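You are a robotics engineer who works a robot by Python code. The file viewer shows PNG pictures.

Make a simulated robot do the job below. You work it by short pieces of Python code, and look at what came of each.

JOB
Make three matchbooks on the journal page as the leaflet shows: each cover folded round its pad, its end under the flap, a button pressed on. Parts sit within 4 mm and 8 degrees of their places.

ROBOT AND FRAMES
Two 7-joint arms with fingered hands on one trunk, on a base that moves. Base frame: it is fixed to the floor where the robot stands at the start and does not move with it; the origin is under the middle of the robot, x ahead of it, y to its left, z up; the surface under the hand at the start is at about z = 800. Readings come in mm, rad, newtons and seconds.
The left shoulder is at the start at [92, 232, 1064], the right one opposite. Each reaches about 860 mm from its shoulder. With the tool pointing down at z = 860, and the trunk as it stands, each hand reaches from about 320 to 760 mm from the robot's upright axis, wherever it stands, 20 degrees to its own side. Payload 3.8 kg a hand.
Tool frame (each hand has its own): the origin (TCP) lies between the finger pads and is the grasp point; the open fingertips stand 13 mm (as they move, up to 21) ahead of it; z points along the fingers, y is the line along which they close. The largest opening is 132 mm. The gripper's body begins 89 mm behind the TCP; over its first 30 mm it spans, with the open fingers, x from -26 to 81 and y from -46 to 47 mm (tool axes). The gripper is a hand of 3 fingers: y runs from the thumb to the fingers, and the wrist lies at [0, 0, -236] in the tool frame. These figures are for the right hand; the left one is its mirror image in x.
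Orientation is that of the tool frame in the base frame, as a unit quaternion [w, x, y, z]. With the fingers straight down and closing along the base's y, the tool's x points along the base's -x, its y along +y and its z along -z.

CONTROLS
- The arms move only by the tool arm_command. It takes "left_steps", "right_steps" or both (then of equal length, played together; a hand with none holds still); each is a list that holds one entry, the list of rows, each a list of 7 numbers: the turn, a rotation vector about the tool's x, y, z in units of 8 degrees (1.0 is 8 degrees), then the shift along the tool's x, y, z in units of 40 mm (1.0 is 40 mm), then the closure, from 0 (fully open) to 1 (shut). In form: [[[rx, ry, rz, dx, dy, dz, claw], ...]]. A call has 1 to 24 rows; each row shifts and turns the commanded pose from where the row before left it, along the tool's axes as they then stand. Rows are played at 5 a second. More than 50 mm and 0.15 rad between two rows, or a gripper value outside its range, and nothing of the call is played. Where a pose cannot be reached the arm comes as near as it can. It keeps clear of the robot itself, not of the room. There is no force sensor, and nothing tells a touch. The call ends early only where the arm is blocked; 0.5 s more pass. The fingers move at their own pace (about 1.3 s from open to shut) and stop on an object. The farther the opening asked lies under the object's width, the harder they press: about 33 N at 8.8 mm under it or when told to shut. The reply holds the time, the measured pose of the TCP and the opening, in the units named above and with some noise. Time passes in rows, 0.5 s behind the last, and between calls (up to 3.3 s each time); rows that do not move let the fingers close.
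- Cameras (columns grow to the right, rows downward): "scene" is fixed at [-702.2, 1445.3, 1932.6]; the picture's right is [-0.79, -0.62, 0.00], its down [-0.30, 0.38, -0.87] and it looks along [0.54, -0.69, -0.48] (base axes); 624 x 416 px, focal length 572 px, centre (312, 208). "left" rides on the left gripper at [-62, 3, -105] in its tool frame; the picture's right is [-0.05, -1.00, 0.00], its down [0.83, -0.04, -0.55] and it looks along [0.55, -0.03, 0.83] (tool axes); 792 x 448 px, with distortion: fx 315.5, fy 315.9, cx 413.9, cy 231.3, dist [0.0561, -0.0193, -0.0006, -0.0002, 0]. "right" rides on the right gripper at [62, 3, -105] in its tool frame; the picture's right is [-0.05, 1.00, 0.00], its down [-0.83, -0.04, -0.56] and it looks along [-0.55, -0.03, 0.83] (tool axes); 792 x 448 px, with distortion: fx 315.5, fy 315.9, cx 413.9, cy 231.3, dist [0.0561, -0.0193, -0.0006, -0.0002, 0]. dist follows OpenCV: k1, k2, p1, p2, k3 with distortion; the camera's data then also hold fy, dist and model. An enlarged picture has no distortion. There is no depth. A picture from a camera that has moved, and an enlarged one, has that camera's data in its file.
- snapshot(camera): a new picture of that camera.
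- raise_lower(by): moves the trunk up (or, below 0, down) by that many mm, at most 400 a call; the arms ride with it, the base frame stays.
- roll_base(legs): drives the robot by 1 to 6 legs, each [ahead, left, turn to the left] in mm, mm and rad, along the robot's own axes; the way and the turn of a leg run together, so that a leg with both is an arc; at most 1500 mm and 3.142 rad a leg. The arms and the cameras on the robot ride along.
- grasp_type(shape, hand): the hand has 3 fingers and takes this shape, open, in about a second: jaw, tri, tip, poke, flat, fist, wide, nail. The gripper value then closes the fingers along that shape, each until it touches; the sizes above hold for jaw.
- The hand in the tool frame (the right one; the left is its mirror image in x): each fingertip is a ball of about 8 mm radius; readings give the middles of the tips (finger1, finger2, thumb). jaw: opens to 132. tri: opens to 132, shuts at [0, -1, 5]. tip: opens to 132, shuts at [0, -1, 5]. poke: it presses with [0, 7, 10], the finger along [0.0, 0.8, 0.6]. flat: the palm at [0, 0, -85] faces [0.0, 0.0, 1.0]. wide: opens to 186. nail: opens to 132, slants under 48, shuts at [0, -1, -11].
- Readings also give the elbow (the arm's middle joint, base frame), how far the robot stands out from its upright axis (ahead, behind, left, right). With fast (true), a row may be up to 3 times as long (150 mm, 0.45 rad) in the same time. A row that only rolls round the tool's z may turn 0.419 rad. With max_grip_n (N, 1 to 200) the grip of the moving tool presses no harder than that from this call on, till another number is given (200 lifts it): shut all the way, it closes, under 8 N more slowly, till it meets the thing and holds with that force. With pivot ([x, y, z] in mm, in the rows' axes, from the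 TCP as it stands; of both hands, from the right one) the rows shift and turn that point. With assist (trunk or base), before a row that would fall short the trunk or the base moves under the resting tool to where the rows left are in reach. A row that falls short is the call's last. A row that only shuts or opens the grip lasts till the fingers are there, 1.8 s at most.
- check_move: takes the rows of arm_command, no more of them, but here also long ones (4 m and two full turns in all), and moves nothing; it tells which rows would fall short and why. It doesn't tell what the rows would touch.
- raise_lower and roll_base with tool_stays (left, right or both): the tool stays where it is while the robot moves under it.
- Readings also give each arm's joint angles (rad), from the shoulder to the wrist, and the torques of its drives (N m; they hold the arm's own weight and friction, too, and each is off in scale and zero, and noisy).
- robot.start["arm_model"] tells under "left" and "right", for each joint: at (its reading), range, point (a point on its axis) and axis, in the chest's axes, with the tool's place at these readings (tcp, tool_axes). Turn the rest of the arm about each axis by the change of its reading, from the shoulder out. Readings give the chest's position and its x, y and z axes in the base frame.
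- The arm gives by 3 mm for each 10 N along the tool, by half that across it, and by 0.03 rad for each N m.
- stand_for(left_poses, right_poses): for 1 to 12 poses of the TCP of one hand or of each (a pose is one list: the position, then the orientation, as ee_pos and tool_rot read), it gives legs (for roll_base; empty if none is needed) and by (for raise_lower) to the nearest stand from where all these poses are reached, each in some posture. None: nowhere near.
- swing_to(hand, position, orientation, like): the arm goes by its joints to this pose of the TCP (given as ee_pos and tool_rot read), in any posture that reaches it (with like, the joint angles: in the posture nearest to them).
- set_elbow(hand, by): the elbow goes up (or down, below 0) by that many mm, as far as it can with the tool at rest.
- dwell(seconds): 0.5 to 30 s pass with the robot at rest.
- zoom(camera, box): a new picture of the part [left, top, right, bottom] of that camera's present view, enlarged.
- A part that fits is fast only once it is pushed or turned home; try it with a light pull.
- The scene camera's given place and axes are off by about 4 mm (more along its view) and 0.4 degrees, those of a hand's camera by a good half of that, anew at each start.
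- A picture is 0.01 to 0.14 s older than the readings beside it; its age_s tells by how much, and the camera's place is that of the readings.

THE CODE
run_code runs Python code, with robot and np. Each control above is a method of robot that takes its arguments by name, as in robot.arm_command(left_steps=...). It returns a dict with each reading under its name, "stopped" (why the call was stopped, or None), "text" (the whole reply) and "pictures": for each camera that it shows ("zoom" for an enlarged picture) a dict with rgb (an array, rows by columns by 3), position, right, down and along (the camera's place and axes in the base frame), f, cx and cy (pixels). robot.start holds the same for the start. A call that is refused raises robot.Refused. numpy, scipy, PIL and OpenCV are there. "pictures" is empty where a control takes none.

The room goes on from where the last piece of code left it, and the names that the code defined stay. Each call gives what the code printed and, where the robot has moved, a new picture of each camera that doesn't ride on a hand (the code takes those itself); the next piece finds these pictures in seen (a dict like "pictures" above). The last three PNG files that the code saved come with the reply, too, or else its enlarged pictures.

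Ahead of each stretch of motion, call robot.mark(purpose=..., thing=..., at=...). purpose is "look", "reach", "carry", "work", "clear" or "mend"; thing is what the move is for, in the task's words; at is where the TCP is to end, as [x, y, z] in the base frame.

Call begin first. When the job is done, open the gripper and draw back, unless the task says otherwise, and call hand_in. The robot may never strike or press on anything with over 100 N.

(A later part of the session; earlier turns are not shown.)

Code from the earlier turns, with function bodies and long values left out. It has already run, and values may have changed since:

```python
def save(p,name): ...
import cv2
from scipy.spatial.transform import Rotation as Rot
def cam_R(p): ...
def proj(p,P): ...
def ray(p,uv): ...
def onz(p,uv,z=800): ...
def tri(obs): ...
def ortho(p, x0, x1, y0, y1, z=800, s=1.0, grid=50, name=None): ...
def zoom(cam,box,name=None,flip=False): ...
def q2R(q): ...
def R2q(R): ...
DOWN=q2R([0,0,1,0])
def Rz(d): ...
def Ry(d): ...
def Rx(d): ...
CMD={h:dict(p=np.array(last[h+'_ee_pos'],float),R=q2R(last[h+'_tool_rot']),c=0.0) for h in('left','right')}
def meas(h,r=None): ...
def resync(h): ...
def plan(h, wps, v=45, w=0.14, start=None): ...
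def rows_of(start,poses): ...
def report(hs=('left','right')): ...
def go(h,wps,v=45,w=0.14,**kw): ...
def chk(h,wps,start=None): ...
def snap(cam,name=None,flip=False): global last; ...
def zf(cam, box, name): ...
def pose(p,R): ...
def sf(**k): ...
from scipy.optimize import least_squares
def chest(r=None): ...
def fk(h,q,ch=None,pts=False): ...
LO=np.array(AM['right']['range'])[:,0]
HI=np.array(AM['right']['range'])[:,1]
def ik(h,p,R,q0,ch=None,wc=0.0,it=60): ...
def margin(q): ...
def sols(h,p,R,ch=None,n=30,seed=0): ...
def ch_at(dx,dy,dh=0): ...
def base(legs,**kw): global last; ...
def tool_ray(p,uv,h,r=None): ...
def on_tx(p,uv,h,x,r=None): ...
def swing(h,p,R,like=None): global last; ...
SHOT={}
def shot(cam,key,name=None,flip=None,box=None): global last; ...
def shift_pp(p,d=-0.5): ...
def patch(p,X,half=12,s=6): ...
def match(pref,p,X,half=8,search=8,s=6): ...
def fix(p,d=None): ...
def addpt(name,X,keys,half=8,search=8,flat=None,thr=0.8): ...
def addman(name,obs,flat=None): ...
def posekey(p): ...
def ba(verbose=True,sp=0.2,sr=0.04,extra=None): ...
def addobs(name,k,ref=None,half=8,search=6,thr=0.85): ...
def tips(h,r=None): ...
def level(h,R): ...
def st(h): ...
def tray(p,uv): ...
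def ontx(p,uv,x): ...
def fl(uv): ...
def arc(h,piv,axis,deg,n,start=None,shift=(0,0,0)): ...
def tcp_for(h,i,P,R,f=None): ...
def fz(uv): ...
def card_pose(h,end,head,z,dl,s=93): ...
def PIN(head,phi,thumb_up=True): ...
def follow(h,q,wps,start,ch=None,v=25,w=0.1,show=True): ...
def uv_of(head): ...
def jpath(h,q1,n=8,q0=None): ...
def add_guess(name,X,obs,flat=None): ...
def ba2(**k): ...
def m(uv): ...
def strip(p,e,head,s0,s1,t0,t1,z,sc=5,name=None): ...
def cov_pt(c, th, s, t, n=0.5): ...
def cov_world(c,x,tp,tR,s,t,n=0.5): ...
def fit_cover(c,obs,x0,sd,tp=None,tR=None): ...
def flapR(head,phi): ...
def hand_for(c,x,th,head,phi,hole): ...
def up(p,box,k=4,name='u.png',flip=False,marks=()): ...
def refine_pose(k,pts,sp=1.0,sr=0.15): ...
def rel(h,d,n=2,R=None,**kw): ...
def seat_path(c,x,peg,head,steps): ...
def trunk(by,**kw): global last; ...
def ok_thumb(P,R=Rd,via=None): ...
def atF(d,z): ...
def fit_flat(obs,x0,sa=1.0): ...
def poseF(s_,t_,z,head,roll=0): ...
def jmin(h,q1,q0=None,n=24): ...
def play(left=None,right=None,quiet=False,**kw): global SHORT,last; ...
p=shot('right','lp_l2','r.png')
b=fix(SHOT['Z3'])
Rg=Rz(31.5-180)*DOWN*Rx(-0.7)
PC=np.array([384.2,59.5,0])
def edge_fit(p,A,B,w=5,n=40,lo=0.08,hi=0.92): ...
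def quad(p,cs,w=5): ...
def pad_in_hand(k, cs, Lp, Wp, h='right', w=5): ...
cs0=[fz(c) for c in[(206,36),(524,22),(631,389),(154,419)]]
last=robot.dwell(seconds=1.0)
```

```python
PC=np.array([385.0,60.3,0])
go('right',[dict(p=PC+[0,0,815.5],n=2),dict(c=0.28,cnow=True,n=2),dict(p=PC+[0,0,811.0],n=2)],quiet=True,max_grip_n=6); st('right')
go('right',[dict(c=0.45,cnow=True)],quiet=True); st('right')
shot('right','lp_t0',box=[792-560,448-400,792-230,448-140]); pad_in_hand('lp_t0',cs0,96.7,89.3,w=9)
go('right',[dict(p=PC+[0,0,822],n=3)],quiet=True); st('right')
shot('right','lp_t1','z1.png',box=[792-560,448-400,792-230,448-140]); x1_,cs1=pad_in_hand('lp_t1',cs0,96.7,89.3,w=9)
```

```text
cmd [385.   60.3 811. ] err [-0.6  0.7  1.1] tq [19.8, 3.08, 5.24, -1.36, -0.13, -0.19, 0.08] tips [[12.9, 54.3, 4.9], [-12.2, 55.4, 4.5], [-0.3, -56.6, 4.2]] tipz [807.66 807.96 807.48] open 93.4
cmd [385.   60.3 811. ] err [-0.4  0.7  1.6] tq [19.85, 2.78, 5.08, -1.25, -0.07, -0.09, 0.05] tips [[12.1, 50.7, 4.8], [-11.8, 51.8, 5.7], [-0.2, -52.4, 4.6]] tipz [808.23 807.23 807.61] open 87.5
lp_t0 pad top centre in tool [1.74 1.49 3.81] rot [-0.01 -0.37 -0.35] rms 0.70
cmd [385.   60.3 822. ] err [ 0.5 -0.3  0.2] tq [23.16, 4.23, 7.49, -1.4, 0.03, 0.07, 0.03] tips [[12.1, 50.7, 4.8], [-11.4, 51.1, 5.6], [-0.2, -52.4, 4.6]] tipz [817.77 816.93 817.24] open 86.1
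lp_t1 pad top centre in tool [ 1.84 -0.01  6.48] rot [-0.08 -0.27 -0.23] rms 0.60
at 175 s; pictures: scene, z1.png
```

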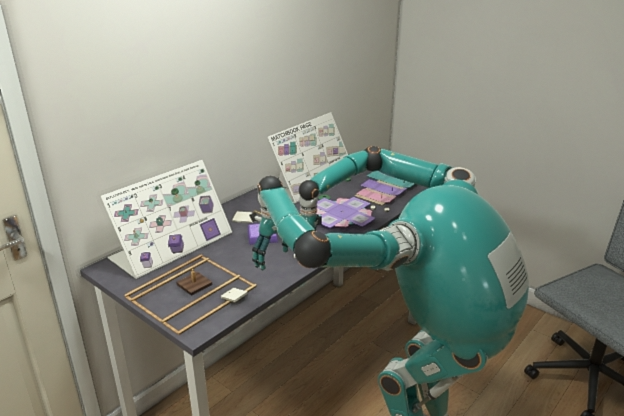

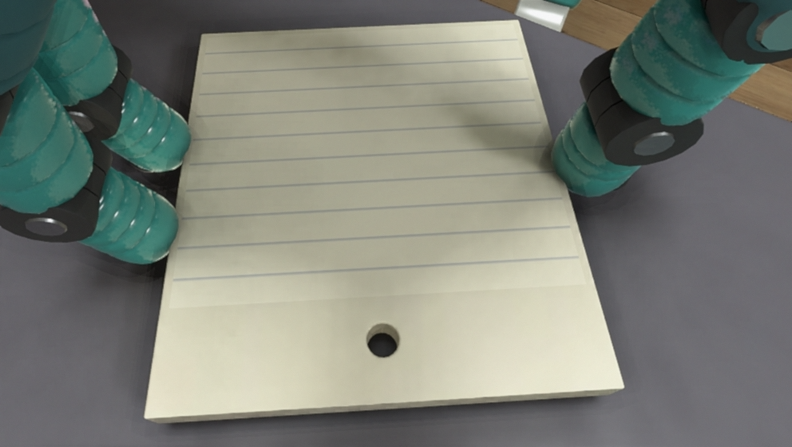

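```python
def chk_ps(h,ps):
    k=int(np.ceil(len(ps)/24)); sub=ps[::-1][::k][::-1]
    return robot.check_move(**{h+'_steps':[rows_of(CMD[h],sub)]})['text']
robot.mark(purpose='carry',thing='big pad to the right peg',at=[443.7,-665,822])
tilt=Rx(-0.3)
wp=[dict(p=[388,45,858],R=Rz(-158)*DOWN*tilt,n=2),dict(p=[410,-200,872],R=Rz(-228)*DOWN*tilt),dict(p=[430,-450,872],R=Rz(-300)*DOWN*tilt),dict(p=[443.7,-665,862],R=Rz(0.9)*DOWN*tilt),dict(p=[443.7,-665,847],n=2)]
ps=plan('right',wp,w=0.148); t=chk_ps('right',ps); print(len(ps),t)
if 'every row' in t:
    play(right=ps); st('right')
    shot('right','lp_a',box=[792-560,448-400,792-230,448-140]); x1_,cs1=pad_in_hand('lp_a',cs1,96.7,89.3,w=9)
    shot('right','lp_af','r.png')
    shot('right','lp_az','z1.png',box=[792-460,448-410,792-328,448-300])
    shot('scene','lp_as','z2.png',box=[355,145,445,205])
```

```text
29 every row is in reach
right fingertips at the last pose, as now bent (base frame): [[431.0, -614.0, 842.0], [455.0, -614.0, 842.0], [444.0, -717.0, 843.0]]
right p [ 445.1 -663.5  845.6] err [ 1.4  1.5 -1.4] rot err [-0.07  0.11  0.02] open 85.7 q [1.96, 1.53, -1.72, 0.87, -1.18, 1.44, 1.28] elbow [166.5, -556.3, 1112.6]
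t 181.2 stopped None base [-95.1, -54.1, -0.005] chest [-51.7, -55.3, 1050.8]
cmd [ 443.7 -665.   847. ] err [ 1.4  1.5 -1.4] tq [14.8, 4.21, 5.36, -1.86, -0.06, -0.1, 0.03] tips [[12.1, 50.7, 4.8], [-11.4, 51.1, 5.6], [-0.5, -51.5, 4.4]] tipz [841.03 840.18 840.99] open 85.7
lp_a pad top centre in tool [ 3.12 -1.72  6.37] rot [-0.16  0.09 -0.14] rms 0.40
at 181 s; pictures: scene, r.png, z1.png, z2.png
```

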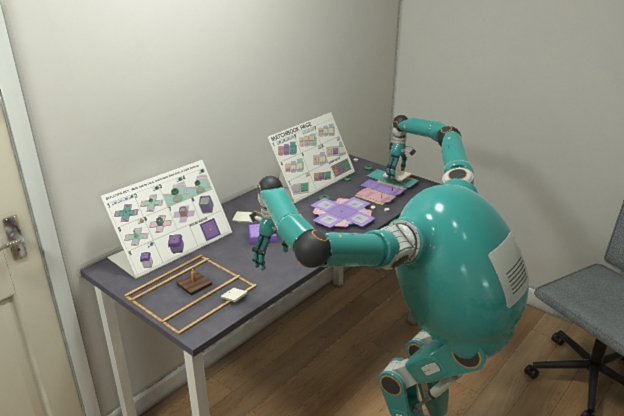

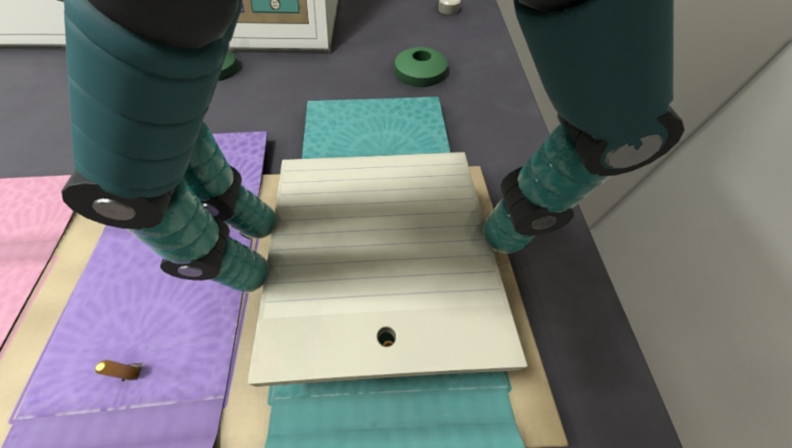

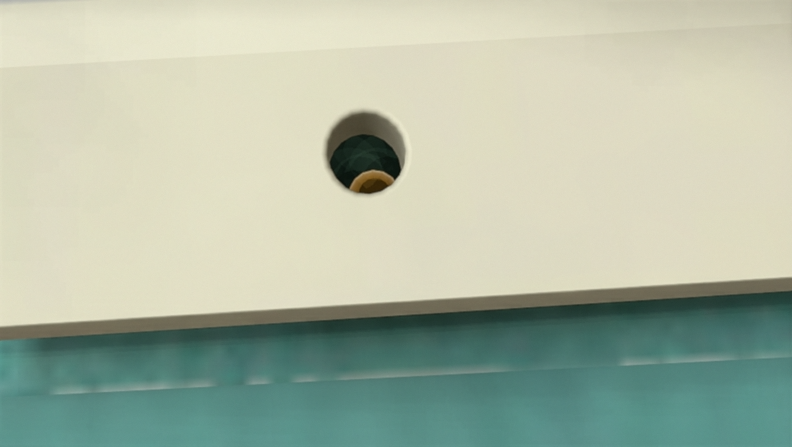

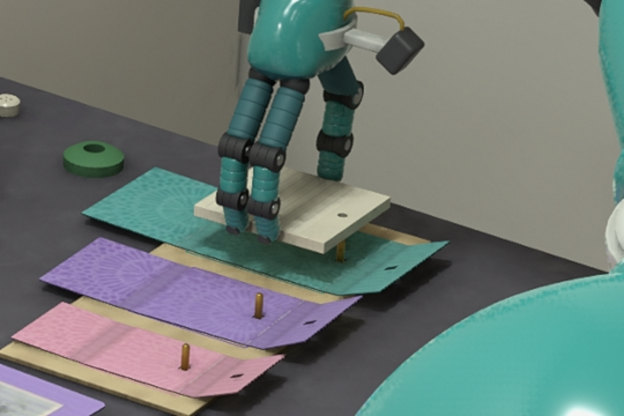

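```python
print(SHOT['lp_az']['rgb'].shape)
a=fix(SHOT['lp_az']); zt_=meas('right')[0][2]-x1_[2]
H=onz(a,fz((367,152)),zt_); G=onz(a,fz((373,193)),823.2); print(H,G,H-G)
d=G-H; d[2]=-(zt_-7.2-824.2)+1.0
rel('right',d,n=3)
shot('right','lp_bz','z1.png',box=[792-460,448-410,792-328,448-300])
```

```text
(447, 792, 3)
[ 404.96 -666.04  839.23] [ 404.98 -666.83  823.2 ] [-0.02  0.79 16.03]
right asked [ 0.02 -0.79 -6.83] got [-2.  -0.8 -7.7] now [ 443.1 -664.3  837.9] q [1.95, 1.53, -1.72, 0.88, -1.17, 1.42, 1.28] tq [14.68, 3.73, 5.44, -2.14, 0.0, -0.05, 0.08]
at 182 s; pictures: scene, z1.png
```

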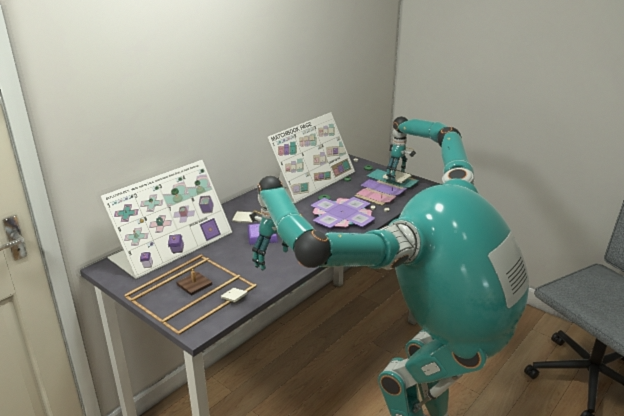

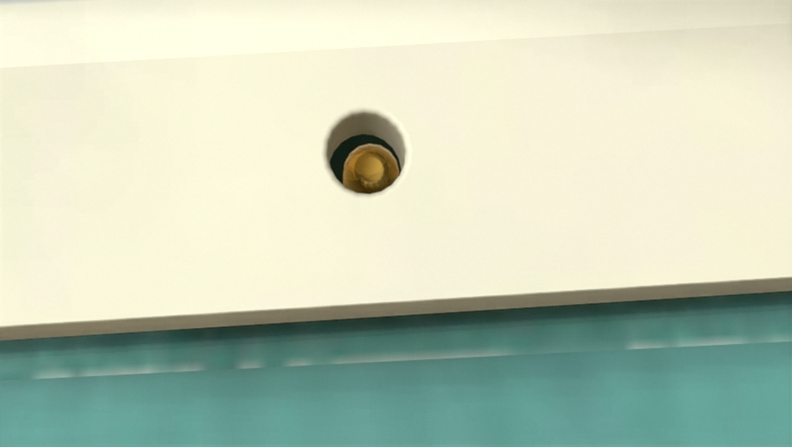

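```python
rel('right',[0.3,-0.3,-8],n=3)
shot('right','lp_cz','z0.png',box=[792-460,448-410,792-328,448-300])
g=cv2.cvtColor(SHOT['lp_cz']['rgb'],cv2.COLOR_RGB2GRAY)
rel('right',[0,0,821.8-meas('right')[0][2]],n=3)
shot('right','lp_d','r.png')
```

```text
right asked [ 0.3 -0.3 -8. ] got [ 0.3 -2.4 -4.8] now [ 443.4 -666.7  833.1] q [1.96, 1.52, -1.78, 0.86, -1.13, 1.4, 1.26] tq [14.55, 3.76, 5.48, -2.33, -0.07, -0.06, 0.01]
right asked [  0.    0.  -11.3] got [  0.8   1.7 -13. ] now [ 444.2 -665.   820.1] q [1.94, 1.52, -1.78, 0.88, -1.13, 1.37, 1.27] tq [14.86, 3.72, 4.93, -2.33, 0.02, 0.12, -0.01]
at 184 s; pictures: scene, z0.png, r.png
```

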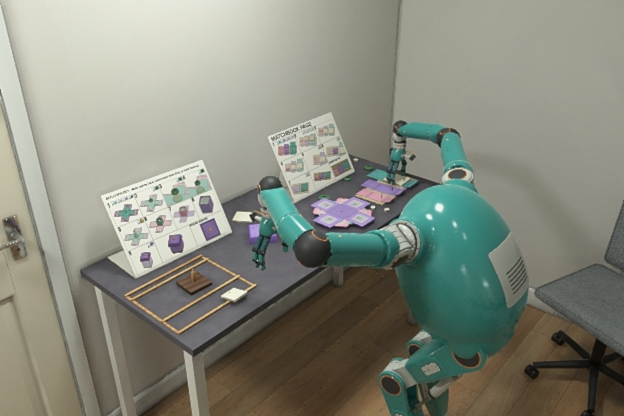

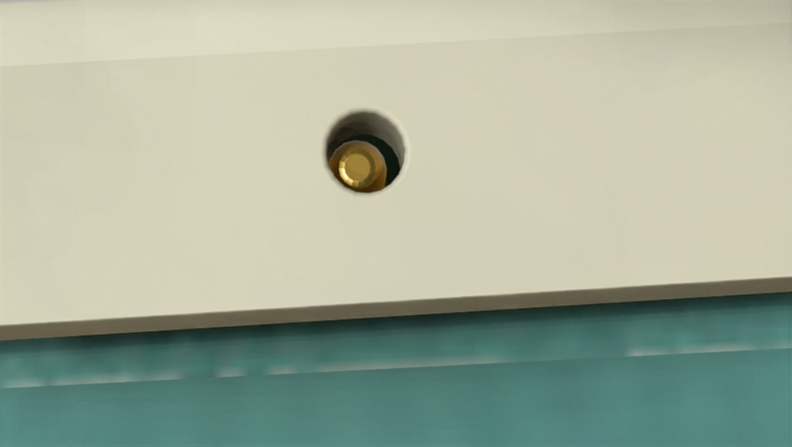

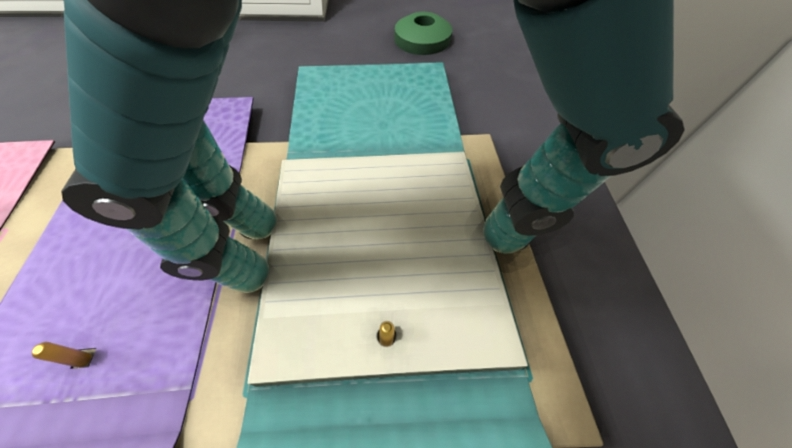

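```python
robot.mark(purpose='clear',thing='big pad',at=[440,-655,890])
p0=CMD['right']['p'].copy()
go('right',[dict(p=p0+[0,0,1.5],c=0.25,cnow=True,n=2),dict(p=p0+[0,0,25],n=1),dict(p=p0+[-10,10,70],c=0.3,n=1)],quiet=True)
shot('right','lp_e','r.png')
a=fix(SHOT['N6']); b=fix(SHOT['Z5'])
SP=[tri([(a,ua_),(b,ub_)]) for ua_,ub_ in[((159,69),(335,277)),((461,89),(412,229)),((424,428),(494,251)),((146,412),(417,302))]]
for P,r in SP: print(P,np.round(r,2))
print(tri([(a,(306,143)),(b,(388,257))]))
Cs=np.array([P for P,r in SP]); print([np.linalg.norm(Cs[i]-Cs[(i+1)%4]) for i in range(4)],Cs.mean(0))
d=(Cs[0]+Cs[1]-Cs[2]-Cs[3])/2; print('heading',np.degrees(np.arctan2(d[1],d[0])),'slope',np.degrees(np.arcsin(d[2]/np.linalg.norm(d))))
print('slat',[onz(a,uv,812).round(1) for uv in[(0,235),(0,279),(715,314),(708,349)]])
```

```text
[443.8  446.83 810.29] [0.35 0.35]
[443.17 389.18 808.98] [0.42 0.42]
[380.03 389.54 822.98] [0.58 0.58]
[380.67 447.31 823.47] [0.49 0.49]
(array([432.42, 418.11, 811.9 ]), [np.float64(0.40865092824713534), np.float64(0.4086509282473107)])
[np.float64(57.66410931831412), np.float64(64.67664039979728), np.float64(57.76915683270619), np.float64(64.48278480473915)] [411.92 418.21 816.43]
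heading -0.38377924045368067 slope -12.14530429008517
slat [array([412., 478., 812.]), array([403.2, 478.3, 812. ]), array([403.9, 331.5, 812. ]), array([396.5, 331.2, 812. ])]
at 187 s; pictures: scene, r.png
```

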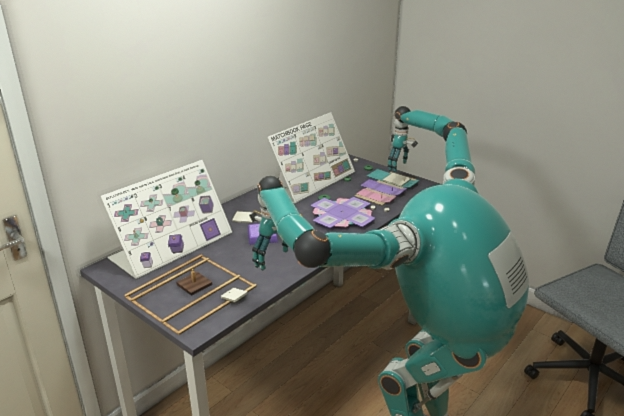

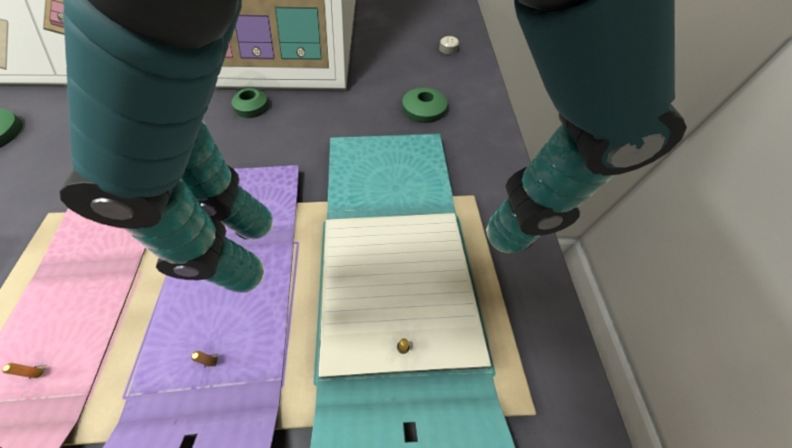

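```python
p=shot('left','Ls0','a.png')
p=shot('scene','sc0','b.png')
print(last.keys())
print(last['text'])
```

```text
dict_keys(['stopped', 'text', 'time', 'left_ee_pos', 'left_tool_rot', 'left_opening', 'left_shape', 'left_fingertips', 'left_joint angles', 'left_joint torques', 'left_elbow', 'right_ee_pos', 'right_tool_rot', 'right_opening', 'right_shape', 'right_fingertips', 'right_joint angles', 'right_joint torques', 'right_elbow', "right joints allow a turn about the tool's z of", 'trunk travel left (down, up)', 'robot x, y, heading', 'stands out', 'chest position', 'chest axes', 'pictures'])
time: 186.6
left_ee_pos: [305.9, 341.9, 963.6]
left_tool_rot: [-0.002, 0.003, 1.0, 0.002]
left_opening: 99.0
left_shape: nail
left_fingertips: [[-11.8, 57.7, 4.9], [11.9, 57.3, 5.3], [0.3, -58.4, 3.4]]
left_joint angles: [1.026, 1.977, -0.253, 1.979, -1.138, 1.663, -1.004]
left_joint torques: [5.06, 10.01, 4.52, -2.03, -0.1, -0.08, -0.03]
left_elbow: [44.2, 478.4, 1161.6]
right_ee_pos: [432.6, -654.8, 890.7]
right_tool_rot: [0.0, -0.008, 1.0, 0.002]
right_opening: 90.7
right_shape: jaw
right_fingertips: [[13.0, 53.5, 6.0], [-12.2, 53.1, 5.2], [0.1, -52.6, 3.8]]
right_joint angles: [2.093, 1.6, -1.742, 0.972, -1.223, 1.52, 1.339]
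right_joint torques: [13.33, 1.56, 5.69, -2.05, 0.08, 0.06, -0.02]
right_elbow: [146.8, -561.8, 1134.8]
right joints allow a turn about the tool's z of: [1.571, -4.363]
trunk travel left (down, up): [-351.0, 130.0]
robot x, y, heading: [-95.1, -54.1, -0.005]
stands out: [578.0, 280.0, 612.0, 674.0]
chest position: [-51.7, -55.3, 1050.7]
chest axes: [[0.8758, -0.0035, -0.4827], [0.004, 1.0, 0.0], [0.4827, -0.002, 0.8758]]
at 187 s; pictures: a.png, b.png
```

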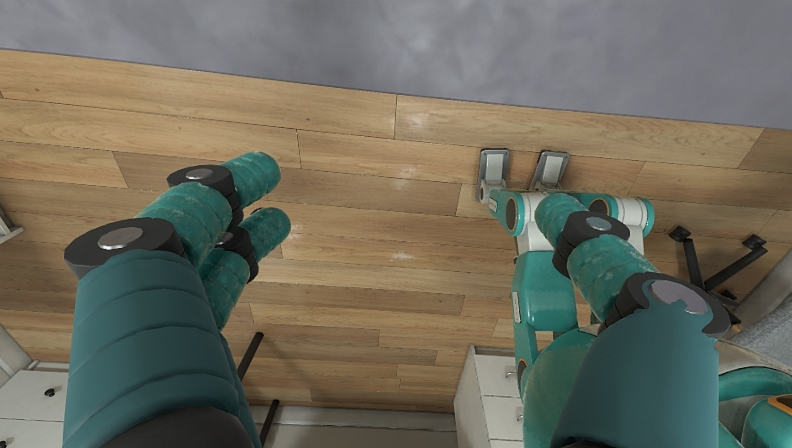

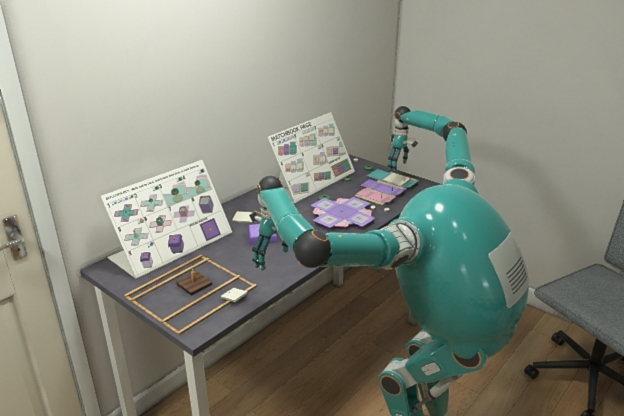

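```python
p=shot('scene','z1','a.png',box=[205,275,265,315])
p=shot('scene','z2','b.png',box=[345,155,435,215])
p=shot('scene','z3','c.png',box=[262,110,362,205])
```

```text
at 187 s; pictures: a.png, b.png, c.png
```

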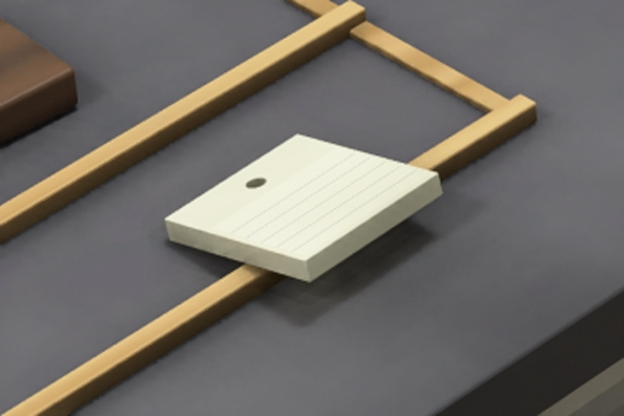

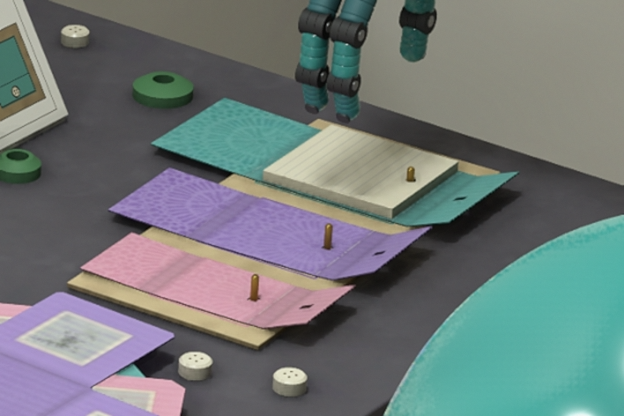

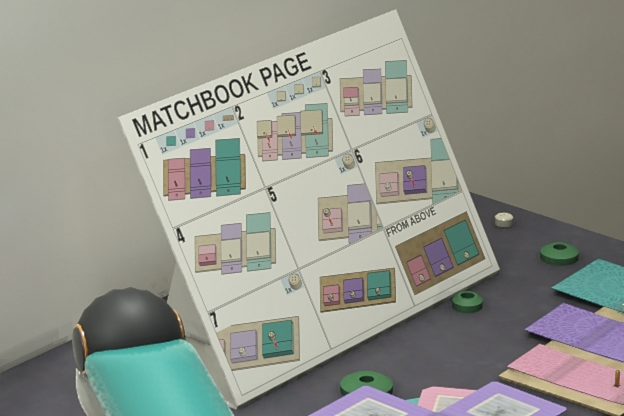

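```python
p=shot('scene','z4','a.png',box=[165,255,265,320])
q=fix(p)
ortho(q,340,620,300,580,z=812,s=3,grid=20,name='b.png')
qL=np.array(last['left_joint angles'])
Rg=Ry(11)*Rz(-0.4)*DOWN
q1,e=follow('left',qL,[dict(p=[440,418,880],R=Rg),dict(p=[428,418,816]),dict(p=[428,418,900])],CMD['left'])
q2,e2=follow('left',q1,[dict(p=[380,250,960],R=Rz(90)*DOWN),dict(p=[380,200,960],R=Rz(179)*DOWN)],e)
print(LO,HI)
ch=ch_at(-30-2.2,-450-3.6)
sols('left',[406,-470,825],Rz(180.7)*DOWN,ch)
```

```text
end [1.86, 1.51, -1.24, 1.24, -1.38, 1.83, -1.39] min margin 0.10 worst err 0 elbow [ 176.  443. 1107.]
  end [2.29, 1.48, -1.47, 1.91, -1.21, 1.63, 2.48] min margin 0.20 worst err 0 elbow [ 181.  421. 1168.]
[-1.15 -0.4  -2.57  0.03 -2.86 -2.01 -3.  ] [2.97 2.57 2.57 2.51 2.86 2.01 3.  ]
   [2.15, 0.71, -1.47, 1.83, 1.69, -1.42, 0.02] m 0.59 elbow [ 378.66 -175.21 1103.71]
at 187 s; pictures: a.png, b.png
```

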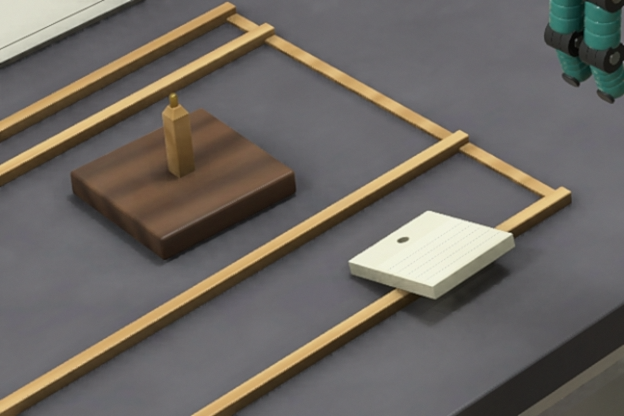

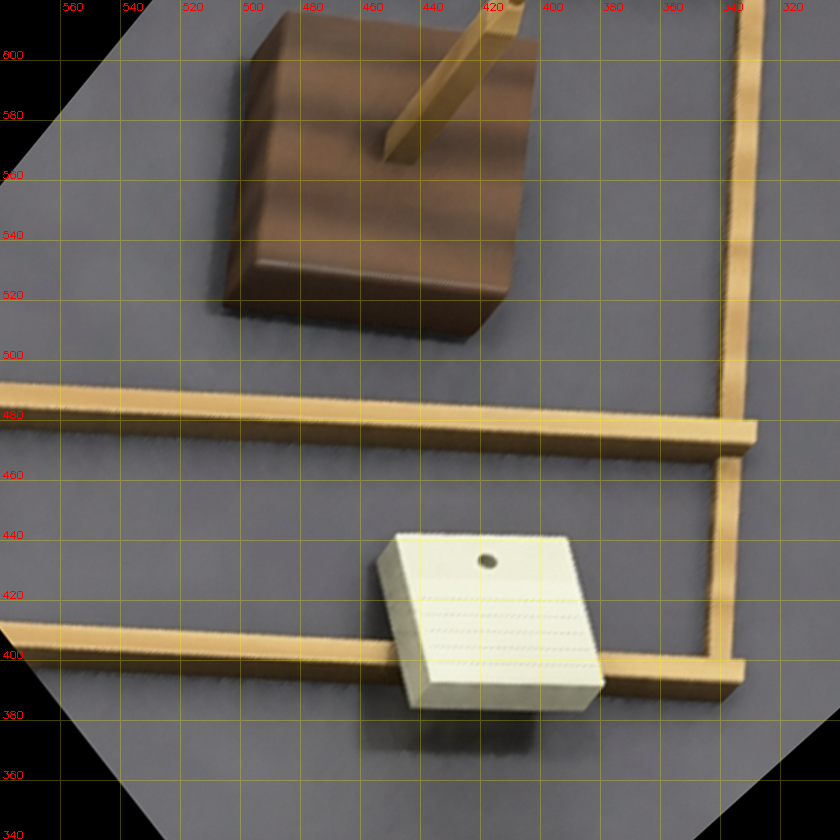

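```python
for bx,by in [(-30,-450),(-60,-500),(-90,-500),(-30,-540),(-60,-540),(0,-560),(-90,-450)]:
    ch=ch_at(bx-2.2,by-3.6)
    print(bx,by)
    for q0 in ([2.2,1.0,-1.47,1.6,-1.3,1.5,2.6],):
        q,e,er=ik('left',np.array([406,-470,825.]),Rz(180.7)*DOWN,q0,ch,wc=0.3,it=80); print('  L',np.round(q,2).tolist(),'%.1f %.3f'%(e,er),fk('left',q,ch,True)[2][3].round(0))
    q,e,er=ik('right',np.array([433,-559,825.]),Rz(0.7)*DOWN,[1.95,1.2,-1.6,1.3,-1.2,1.4,1.9],ch,wc=0.3,it=80); print('  R',np.round(q,2).tolist(),'%.1f %.3f'%(e,er),fk('right',q,ch,True)[2][3].round(0))
```

```text
-30 -450
  L [2.62, 0.62, -2.05, 1.82, -1.05, 0.94, 2.97] 0.0 0.021 [ 340. -229. 1226.]
  R [2.19, 1.05, -1.62, 1.97, -1.41, 1.32, 2.91] 0.0 0.000 [ 340. -835. 1131.]
-60 -500
  L [2.32, 0.84, -1.74, 1.83, -1.32, 1.22, 2.97] 0.0 0.017 [ 331. -196. 1155.]
  R [2.24, 0.88, -1.66, 1.77, -1.35, 1.3, 2.87] 0.0 0.000 [ 332. -830. 1135.]
-90 -500
  L [2.26, 0.82, -1.67, 1.71, -1.33, 1.29, 2.9] 0.0 0.000 [ 307. -198. 1138.]
  R [2.23, 0.84, -1.66, 1.64, -1.34, 1.31, 2.78] 0.0 0.000 [ 306. -821. 1130.]
-30 -540
  L [2.36, 0.97, -1.79, 2.02, -1.34, 1.18, 2.97] 0.0 0.063 [ 344. -198. 1169.]
  R [2.34, 0.78, -1.75, 1.8, -1.3, 1.21, 2.97] 0.0 0.013 [ 364. -833. 1158.]
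-60 -540
  L [2.23, 0.96, -1.64, 1.91, -1.39, 1.3, 2.96] 0.0 0.000 [ 323. -193. 1136.]
  R [2.28, 0.76, -1.69, 1.68, -1.32, 1.28, 2.9] 0.0 0.000 [ 340. -832. 1141.]
0 -560
  L [2.42, 1.03, -1.86, 2.16, -1.36, 1.12, 2.97] 0.0 0.122 [ 360. -201. 1184.]
  R [2.58, 0.67, -2.01, 1.86, -1.11, 0.97, 2.97] 0.0 0.029 [ 374. -806. 1219.]
-90 -450
  L [2.31, 0.67, -1.71, 1.6, -1.28, 1.26, 2.92] 0.0 0.000 [ 313. -198. 1143.]
  R [2.18, 0.98, -1.63, 1.72, -1.37, 1.33, 2.72] 0.0 0.000 [ 292. -815. 1125.]
at 187 s; pictures: none, as the robot has not moved
```

```python
robot.mark(purpose='reach',thing='small pad',at=[429,418,816])
last=robot.grasp_type(shape='jaw',hand='left'); CMD['left']['c']=0.0
Rg=Ry(11)*Rz(-0.4)*DOWN
zt=Rg.apply([0,0,1])
G=np.array([430,418.3,816.5])
go('left',[dict(p=[400,400,915],R=Rg,c=0.35),dict(p=G-zt*32,c=0.47,v=30)])
st('left')
p=shot('left','Ls1','a.png')
p=shot('scene','z1','b.png',box=[205,265,265,315])
```

```text
left p [432.6 417.8 849.5] err [-3.51 -0.5   1.59] rot err [-0.3  -0.09  0.08] open 72.5 q [1.57, 1.44, -0.91, 1.23, -1.53, 1.84, -1.38] elbow [182.6, 447.2, 1054.4]
t 189.1 stopped None base [-95.1, -54.1, -0.005] chest [-51.5, -55.1, 1047.9]
cmd [436.11 418.3  847.91] err [-3.51 -0.5   1.59] tq [9.9, 8.7, 4.74, -0.16, -0.08, -0.04, 0.0] tips [[-12.2, 43.3, 4.7], [12.3, 42.9, 4.6], [-0.2, -45.9, 3.5]] tipz [842.29 847.03 846.33] open 72.5
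at 189 s; pictures: scene, a.png, b.png
```

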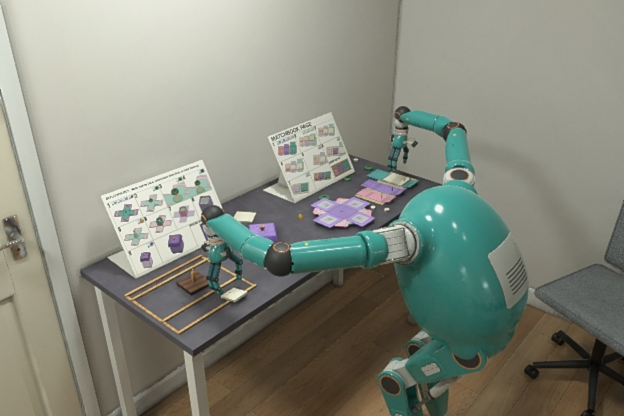

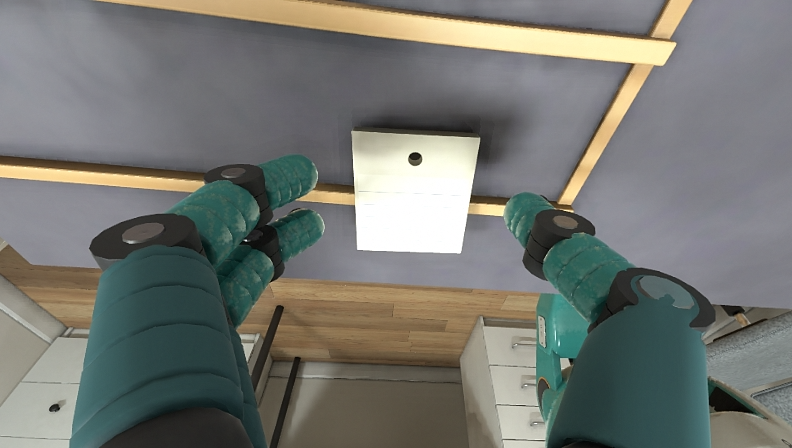

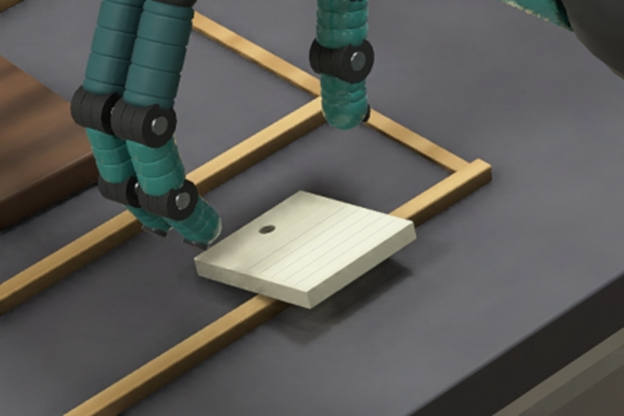

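```python
p=shot('left','Ls1z','a.png',box=[320,110,520,270])
q=fix(SHOT['Ls1'])
for uv,z in [((352,131),810.3),((480,137),809.5),((461,253),823),((357,250),823.5),((415.5,158.5),812.3)]:
    print(uv,onz(q,uv,z))
for uv in [(345,192),(345,204),(480,203),(480,215)]: print('slat',uv,onz(q,uv,812))
print(tips('left'))
```

```text
(352, 131) [444.27 445.73 810.3 ]
(480, 137) [443.75 388.02 809.5 ]
(461, 253) [379.36 388.05 823.  ]
(357, 250) [379.61 446.95 823.5 ]
(415.5, 158.5) [433.04 416.83 812.3 ]
slat (345, 192) [411.29 452.09 812.  ]
slat (345, 204) [403.22 452.94 812.  ]
slat (480, 203) [407.42 381.08 812.  ]
slat (480, 215) [398.94 379.4  812.  ]
[[443.92 460.99 842.29]
 [419.88 460.75 847.03]
 [431.89 371.88 846.33]]
at 189 s; pictures: a.png
```

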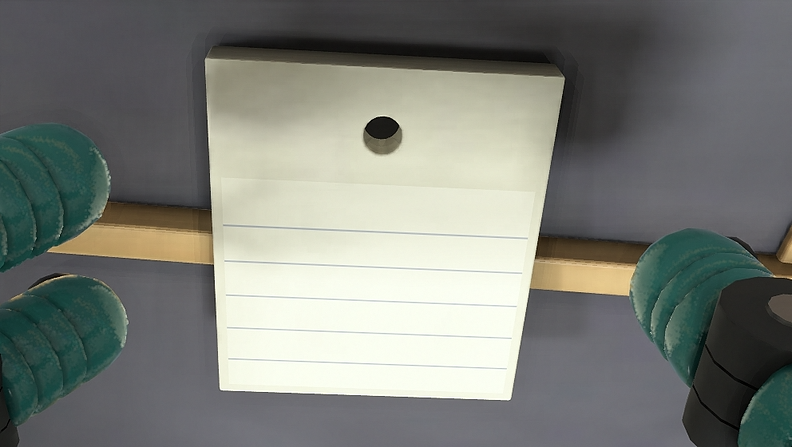

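```python
p0=CMD['left']['p'].copy()
go('left',[dict(p=p0+np.array([-3.0,0.8,-22]),c=0.515,n=2),dict(p=p0+np.array([-3.2,0.8,-32.5]),n=3)])
st('left'); print(tips('left'))
p=shot('left','Ls2','a.png')
p=shot('scene','z1','b.png',box=[210,275,255,305])
```

```text
left p [430.1 419.1 818. ] err [-2.81  0.    2.59] rot err [-0.3  -0.33  0.08] open 63.9 q [1.5, 1.44, -0.92, 1.25, -1.53, 1.77, -1.38] elbow [176.3, 447.4, 1043.7]
t 190.5 stopped None base [-95.1, -54.1, -0.005] chest [-51.6, -55.2, 1047.9]
cmd [432.91 419.1  815.41] err [-2.81  0.    2.59] tq [10.22, 8.45, 4.31, -0.53, -0.07, -0.03, -0.05] tips [[-12.1, 40.4, 5.9], [12.3, 40.5, 4.8], [0.5, -41.1, 4.8]] tipz [809.7  815.3  813.64] open 63.9
[[441.12 459.39 809.7 ]
 [417.34 459.65 815.3 ]
 [428.5  377.98 813.64]]
at 190 s; pictures: scene, a.png, b.png
```

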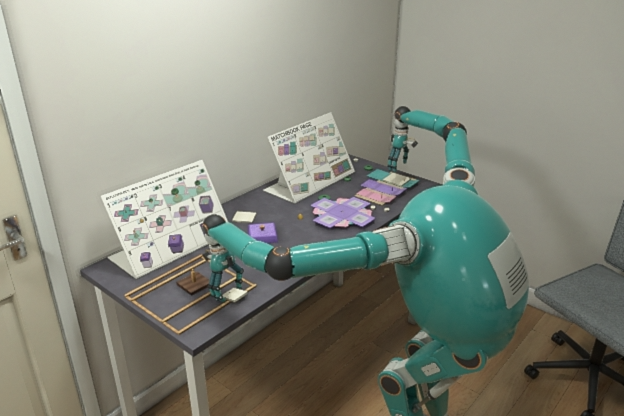

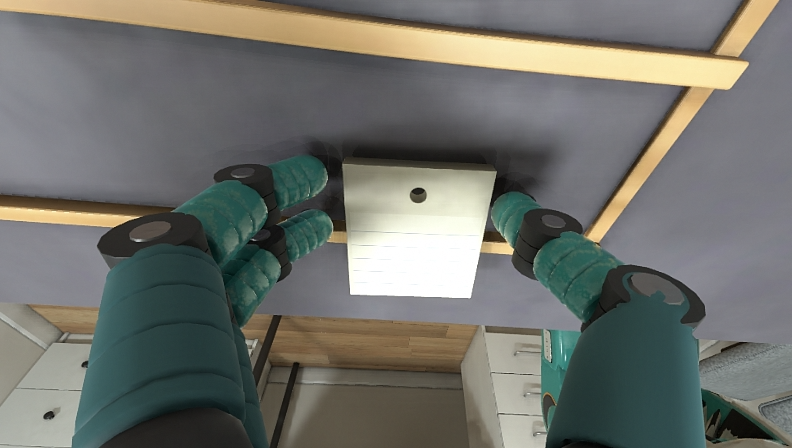

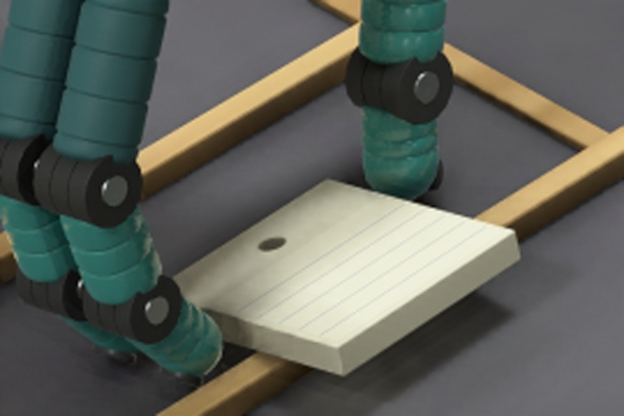

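```python
B=tips('left')[0]
ps=arc('left',B+(CMD['left']['p']-meas('left')[0]),[0,1,0],-3.5,2,shift=(0,-1.3,-1.8))
play(left=ps,quiet=True); print(tips('left'))
go('left',[dict(c=0.68,cnow=True,n=3)],max_grip_n=6)
st('left'); print(tips('left'))
p=shot('left','Ls3','a.png')
p=shot('scene','z1','b.png',box=[210,275,255,305])
```

```text
[[439.73 458.29 809.67]
 [416.25 458.17 812.89]
 [427.59 376.53 810.87]]
left p [429.4 417.4 815.8] err [-3.02 -0.4   2.88] rot err [ 0.38 -0.16  0.15] open 54.6 q [1.47, 1.48, -0.9, 1.34, -1.52, 1.7, -1.34] elbow [163.0, 457.8, 1047.8]
t 192.1 stopped None base [-95.1, -54.1, -0.005] chest [-51.7, -55.2, 1047.9]
cmd [432.42 417.8  812.92] err [-3.02 -0.4   2.88] tq [8.79, 8.18, 4.26, 0.0, 0.27, -0.14, -0.05] tips [[-12.0, 36.3, 5.0], [11.9, 36.2, 4.8], [0.0, -35.0, 3.9]] tipz [809.52 812.77 811.73] open 54.6
[[440.82 453.69 809.52]
 [417.14 453.67 812.77]
 [428.75 382.43 811.73]]
at 192 s; pictures: scene, a.png, b.png
```

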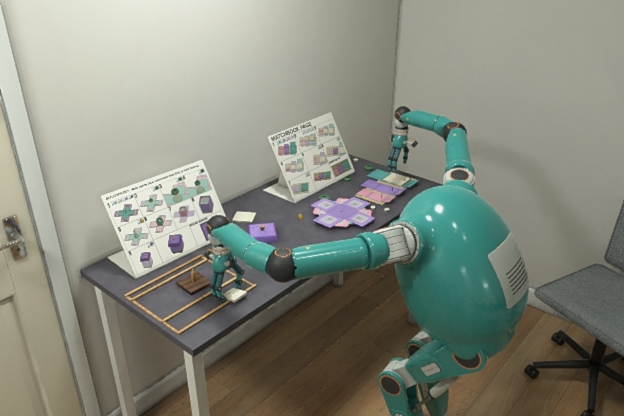

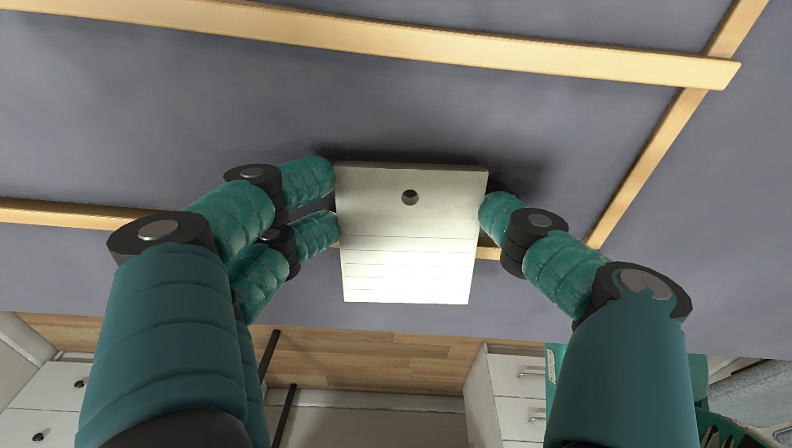

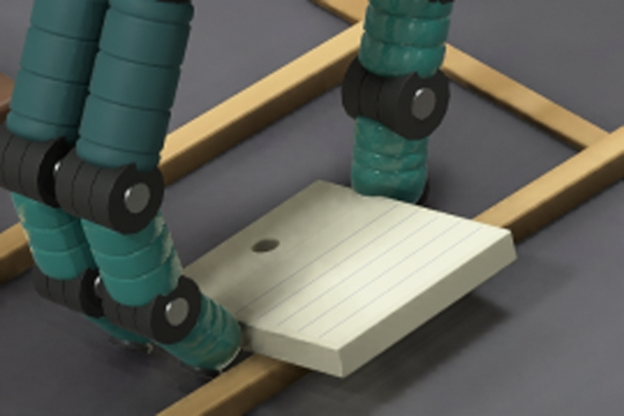

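```python
robot.mark(purpose='carry',thing='small pad',at=[406,-470,822])
p0=CMD['left']['p'].copy()
go('left',[dict(p=p0+np.array([0,0,8]),n=2),dict(p=p0+np.array([0,0,24]),n=2)])
st('left')
p=shot('left','Ls4','a.png')
p=shot('scene','z1','b.png',box=[210,270,255,300])
```

```text
left p [430.1 417.9 838.5] err [-2.32  0.1   1.58] rot err [-0.2  -0.39  0.07] open 54.2 q [1.5, 1.5, -0.88, 1.34, -1.51, 1.74, -1.34] elbow [163.8, 458.3, 1055.7]
t 193.4 stopped None base [-95.1, -54.1, -0.005] chest [-51.5, -55.1, 1047.9]
cmd [432.42 417.8  836.92] err [-2.32  0.1   1.58] tq [10.05, 8.56, 4.9, -0.79, -0.12, 0.06, -0.01] tips [[-12.0, 36.3, 5.0], [12.6, 35.6, 6.0], [0.2, -36.0, 4.2]] tipz [831.89 833.95 834.51] open 54.2
at 193 s; pictures: scene, a.png, b.png
```

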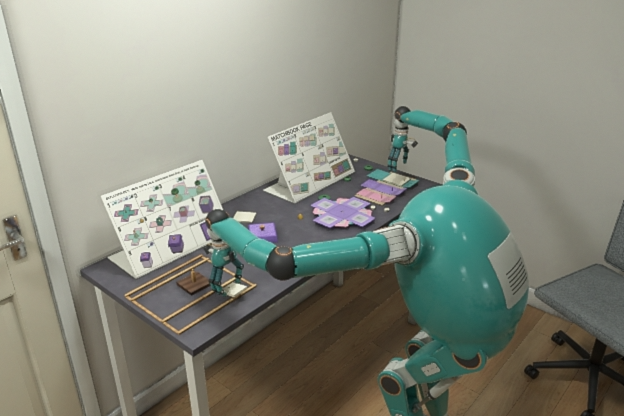

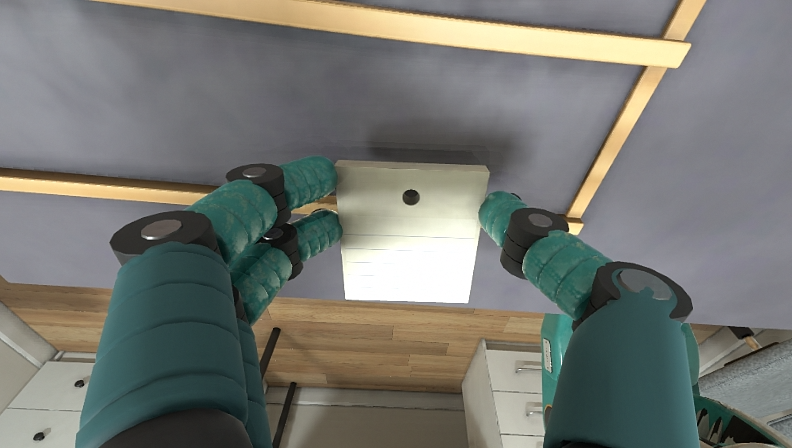

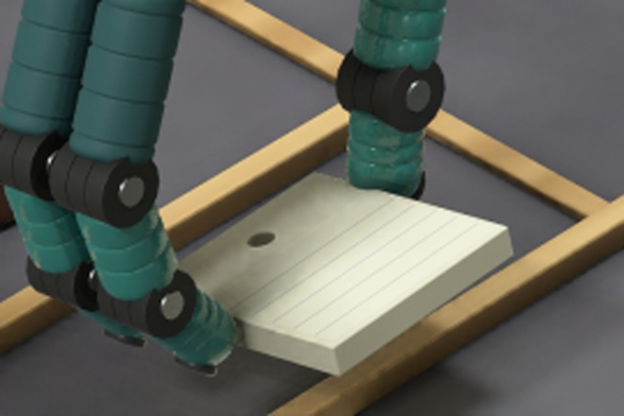

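```python
p=shot('left','Ls4z','a.png',box=[320,140,510,320])
p=SHOT['Ls4']
for k in ['Ls4']:
    print(onz(fix(p),(411,197),836))
for bx,by,hd in [(60,-50,20),(70,0,20),(60,-50,28),(70,-50,25),(70,-100,30),(70,30,15),(70,60,10)]:
    ch=ch_at(bx-2.2,by-3.6,hd)
    q,e,er=ik('right',np.array([753,13,811.]),Rz(28)*DOWN,[2.1,.8,-1.6,.8,-1.2,1.4,1.9],ch,wc=0.3,it=80); print(bx,by,hd,'R',np.round(q,2).tolist(),'%.1f %.3f'%(e,er),fk('right',q,ch,True)[2][3].round(0))
```

```text
[434.55 420.   836.  ]
60 -50 20 R [2.08, 0.77, -1.6, 0.9, -1.32, 1.43, 1.98] 0.0 0.000 [ 547. -201. 1082.]
70 0 20 R [2.06, 0.95, -1.59, 1.13, -1.34, 1.4, 2.03] 0.0 0.000 [ 559. -210. 1091.]
60 -50 28 R [2.04, 1.05, -1.59, 1.16, -1.34, 1.4, 2.1] 0.0 0.000 [ 574. -222. 1092.]
70 -50 25 R [2.06, 0.97, -1.6, 1.14, -1.34, 1.4, 2.11] 0.0 0.000 [ 575. -223. 1091.]
70 -100 30 R [2.06, 0.99, -1.6, 1.12, -1.34, 1.4, 2.16] 0.0 0.000 [ 589. -233. 1091.]
70 30 15 R [2.08, 0.87, -1.59, 1.05, -1.34, 1.41, 1.96] 0.0 0.000 [ 542. -194. 1088.]
70 60 10 R [2.09, 0.78, -1.59, 0.96, -1.33, 1.42, 1.87] 0.0 0.000 [ 524. -175. 1084.]
at 193 s; pictures: a.png
```

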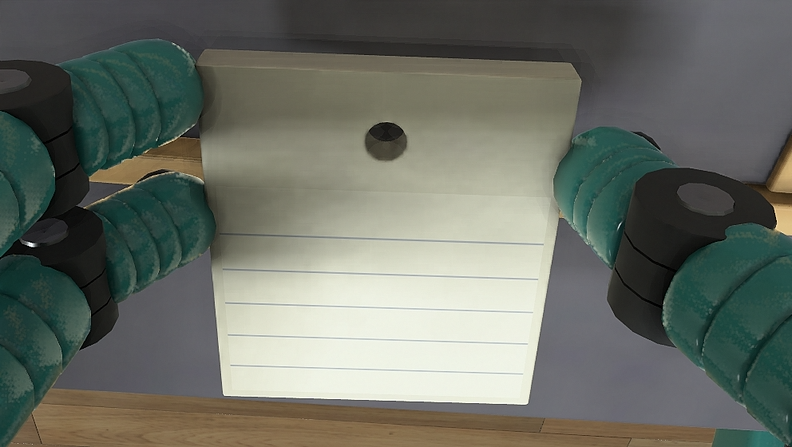

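```python
def padfit(k,cs,hole,Lp,Wp,h,x0=None):
    # cs: hole-end corner on the picture's left, hole-end right, far right, far left (picture with the hole end on top); returns pose of pad (origin: hole, top face) in tool
    p=SHOT[k]; q=fix(p); sx=-1 if h=='left' else 1; sy=1 if h=='left' else -1
    M=np.array([[sx*11.2,sy*Wp/2,0],[sx*11.2,-sy*Wp/2,0],[-sx*(Lp-11.2),-sy*Wp/2,0],[-sx*(Lp-11.2),sy*Wp/2,0],[0,0,0]])
    uv=np.array(list(cs)+[hole],float)
    def f(x): return (proj(q,p['tp']+p['tR'].apply(x[:3]+Rot.from_rotvec(np.radians(x[3:])).apply(M)))-uv).ravel()
    s=least_squares(f,np.zeros(6)); print(k,'hole top in tool',s.x[:3],'rot',s.x[3:],'res',s.fun.round(1)); return s.x
xs=padfit('Ls4z',[(196,65),(581,80),(527,404),(223,395)],(386,141),64.6,57.7,'left')
Rp=meas('left')[1]*Rot.from_rotvec(np.radians(xs[3:])); print('pad normal',Rp.apply([0,0,-1]))
qR=np.array(last['right_joint angles']); qL=np.array(last['left_joint angles'])
follow('right',qR,[dict(p=[430,-560,930]),dict(p=[440,-170,930],R=Rz(8)*DOWN)],CMD['right'])
follow('left',qL,[dict(p=[425,400,880]),dict(p=[390,220,900],R=Rz(90)*DOWN)],CMD['left'])
```

```text
Ls4z hole top in tool [-4.03  2.15  3.44] rot [ 0.02  4.09 -0.68] res [-0.4 -0.3 -0.2 -0.1 -0.4  0.1  0.5  0.1  0.5  0.3]
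pad normal [0.19 0.   0.98]
  end [2.33, 1.02, -1.54, 1.61, -1.23, 1.54, 2.5] min margin 0.39 worst err 0 elbow [ 271. -417. 1166.]
  end [2.04, 1.5, -1.33, 1.92, -1.33, 1.58, 0.9] min margin 0.21 worst err 0 elbow [ 182.  434. 1127.]
at 193 s; pictures: none, as the robot has not moved
```

```python
robot.mark(purpose='reach',thing='medium pad',at=[753,13,815])
RpadL=Rot.from_rotvec(np.radians([0,4.1,0])).inv()   # tool turn that levels the pad
L=plan('left',[dict(p=[425,400,880],n=3),dict(p=[395,220,900],R=Rz(90)*DOWN*RpadL,n=12)])
Rr=plan('right',[dict(p=[432,-580,925],n=3),dict(p=[440,-170,930],R=Rz(8)*DOWN,n=12)])
play(left=L,right=Rr)
def leg_to(x,y,h):
    x0,y0,h0=last['robot x, y, heading']; d=Rot.from_rotvec([0,0,-h0]).apply([x-x0,y-y0,0])[:2]; th=h-h0
    V=np.eye(2) if abs(th)<1e-3 else np.array([[np.sin(th),-(1-np.cos(th))],[1-np.cos(th),np.sin(th)]])/th
    a=np.linalg.solve(V,d); return [float(a[0]),float(a[1]),float(th)]
if not SHORT:
    lg=leg_to(60,-35,np.radians(21)); print(lg); base([lg]); report()
p=shot('left','Ls5','a.png'); p=shot('right','Rm0','b.png')
```

```text
left p [391.5 219.5 900.6] err [-3.5 -0.5  0.6] rot err [-0.13 -0.08 -0.  ] open 54.2 q [1.69, 1.36, -0.85, 1.91, -1.49, 1.84, 0.96] elbow [203.7, 426.4, 1069.3]
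right p [ 437.4 -171.1  929.8] err [-2.6 -1.1 -0.2] rot err [-0.24  0.1  -0.09] open 92.0 q [2.39, 1.01, -1.66, 1.61, -1.18, 1.47, 2.48] elbow [267.6, -413.7, 1186.6]
t 196.9 stopped None base [-95.1, -54.1, -0.005] chest [-52.4, -56.0, 1050.5]
[156.90759473336104, -9.147088359514775, 0.3715191429188092]
base [58.2, -34.5, 0.36] None chest [100.6, -18.9, 1050.9] out [587.0, 280.0, 554.0, 430.0]
left p [418.  397.3 899.9] err [0. 0. 0.] rot err [0. 0. 0.] open 54.2 q [1.69, 1.36, -0.86, 1.91, -1.49, 1.84, 0.96] elbow [165.1, 522.8, 1069.8]
right p [599.5  49.3 927.4] err [0. 0. 0.] rot err [0. 0. 0.] open 92.0 q [2.39, 1.01, -1.66, 1.61, -1.18, 1.47, 2.48] elbow [523.7, -241.5, 1182.7]
t 198.7 stopped None base [58.2, -34.5, 0.36] chest [100.6, -18.9, 1050.9]
at 199 s; pictures: scene, a.png, b.png
```

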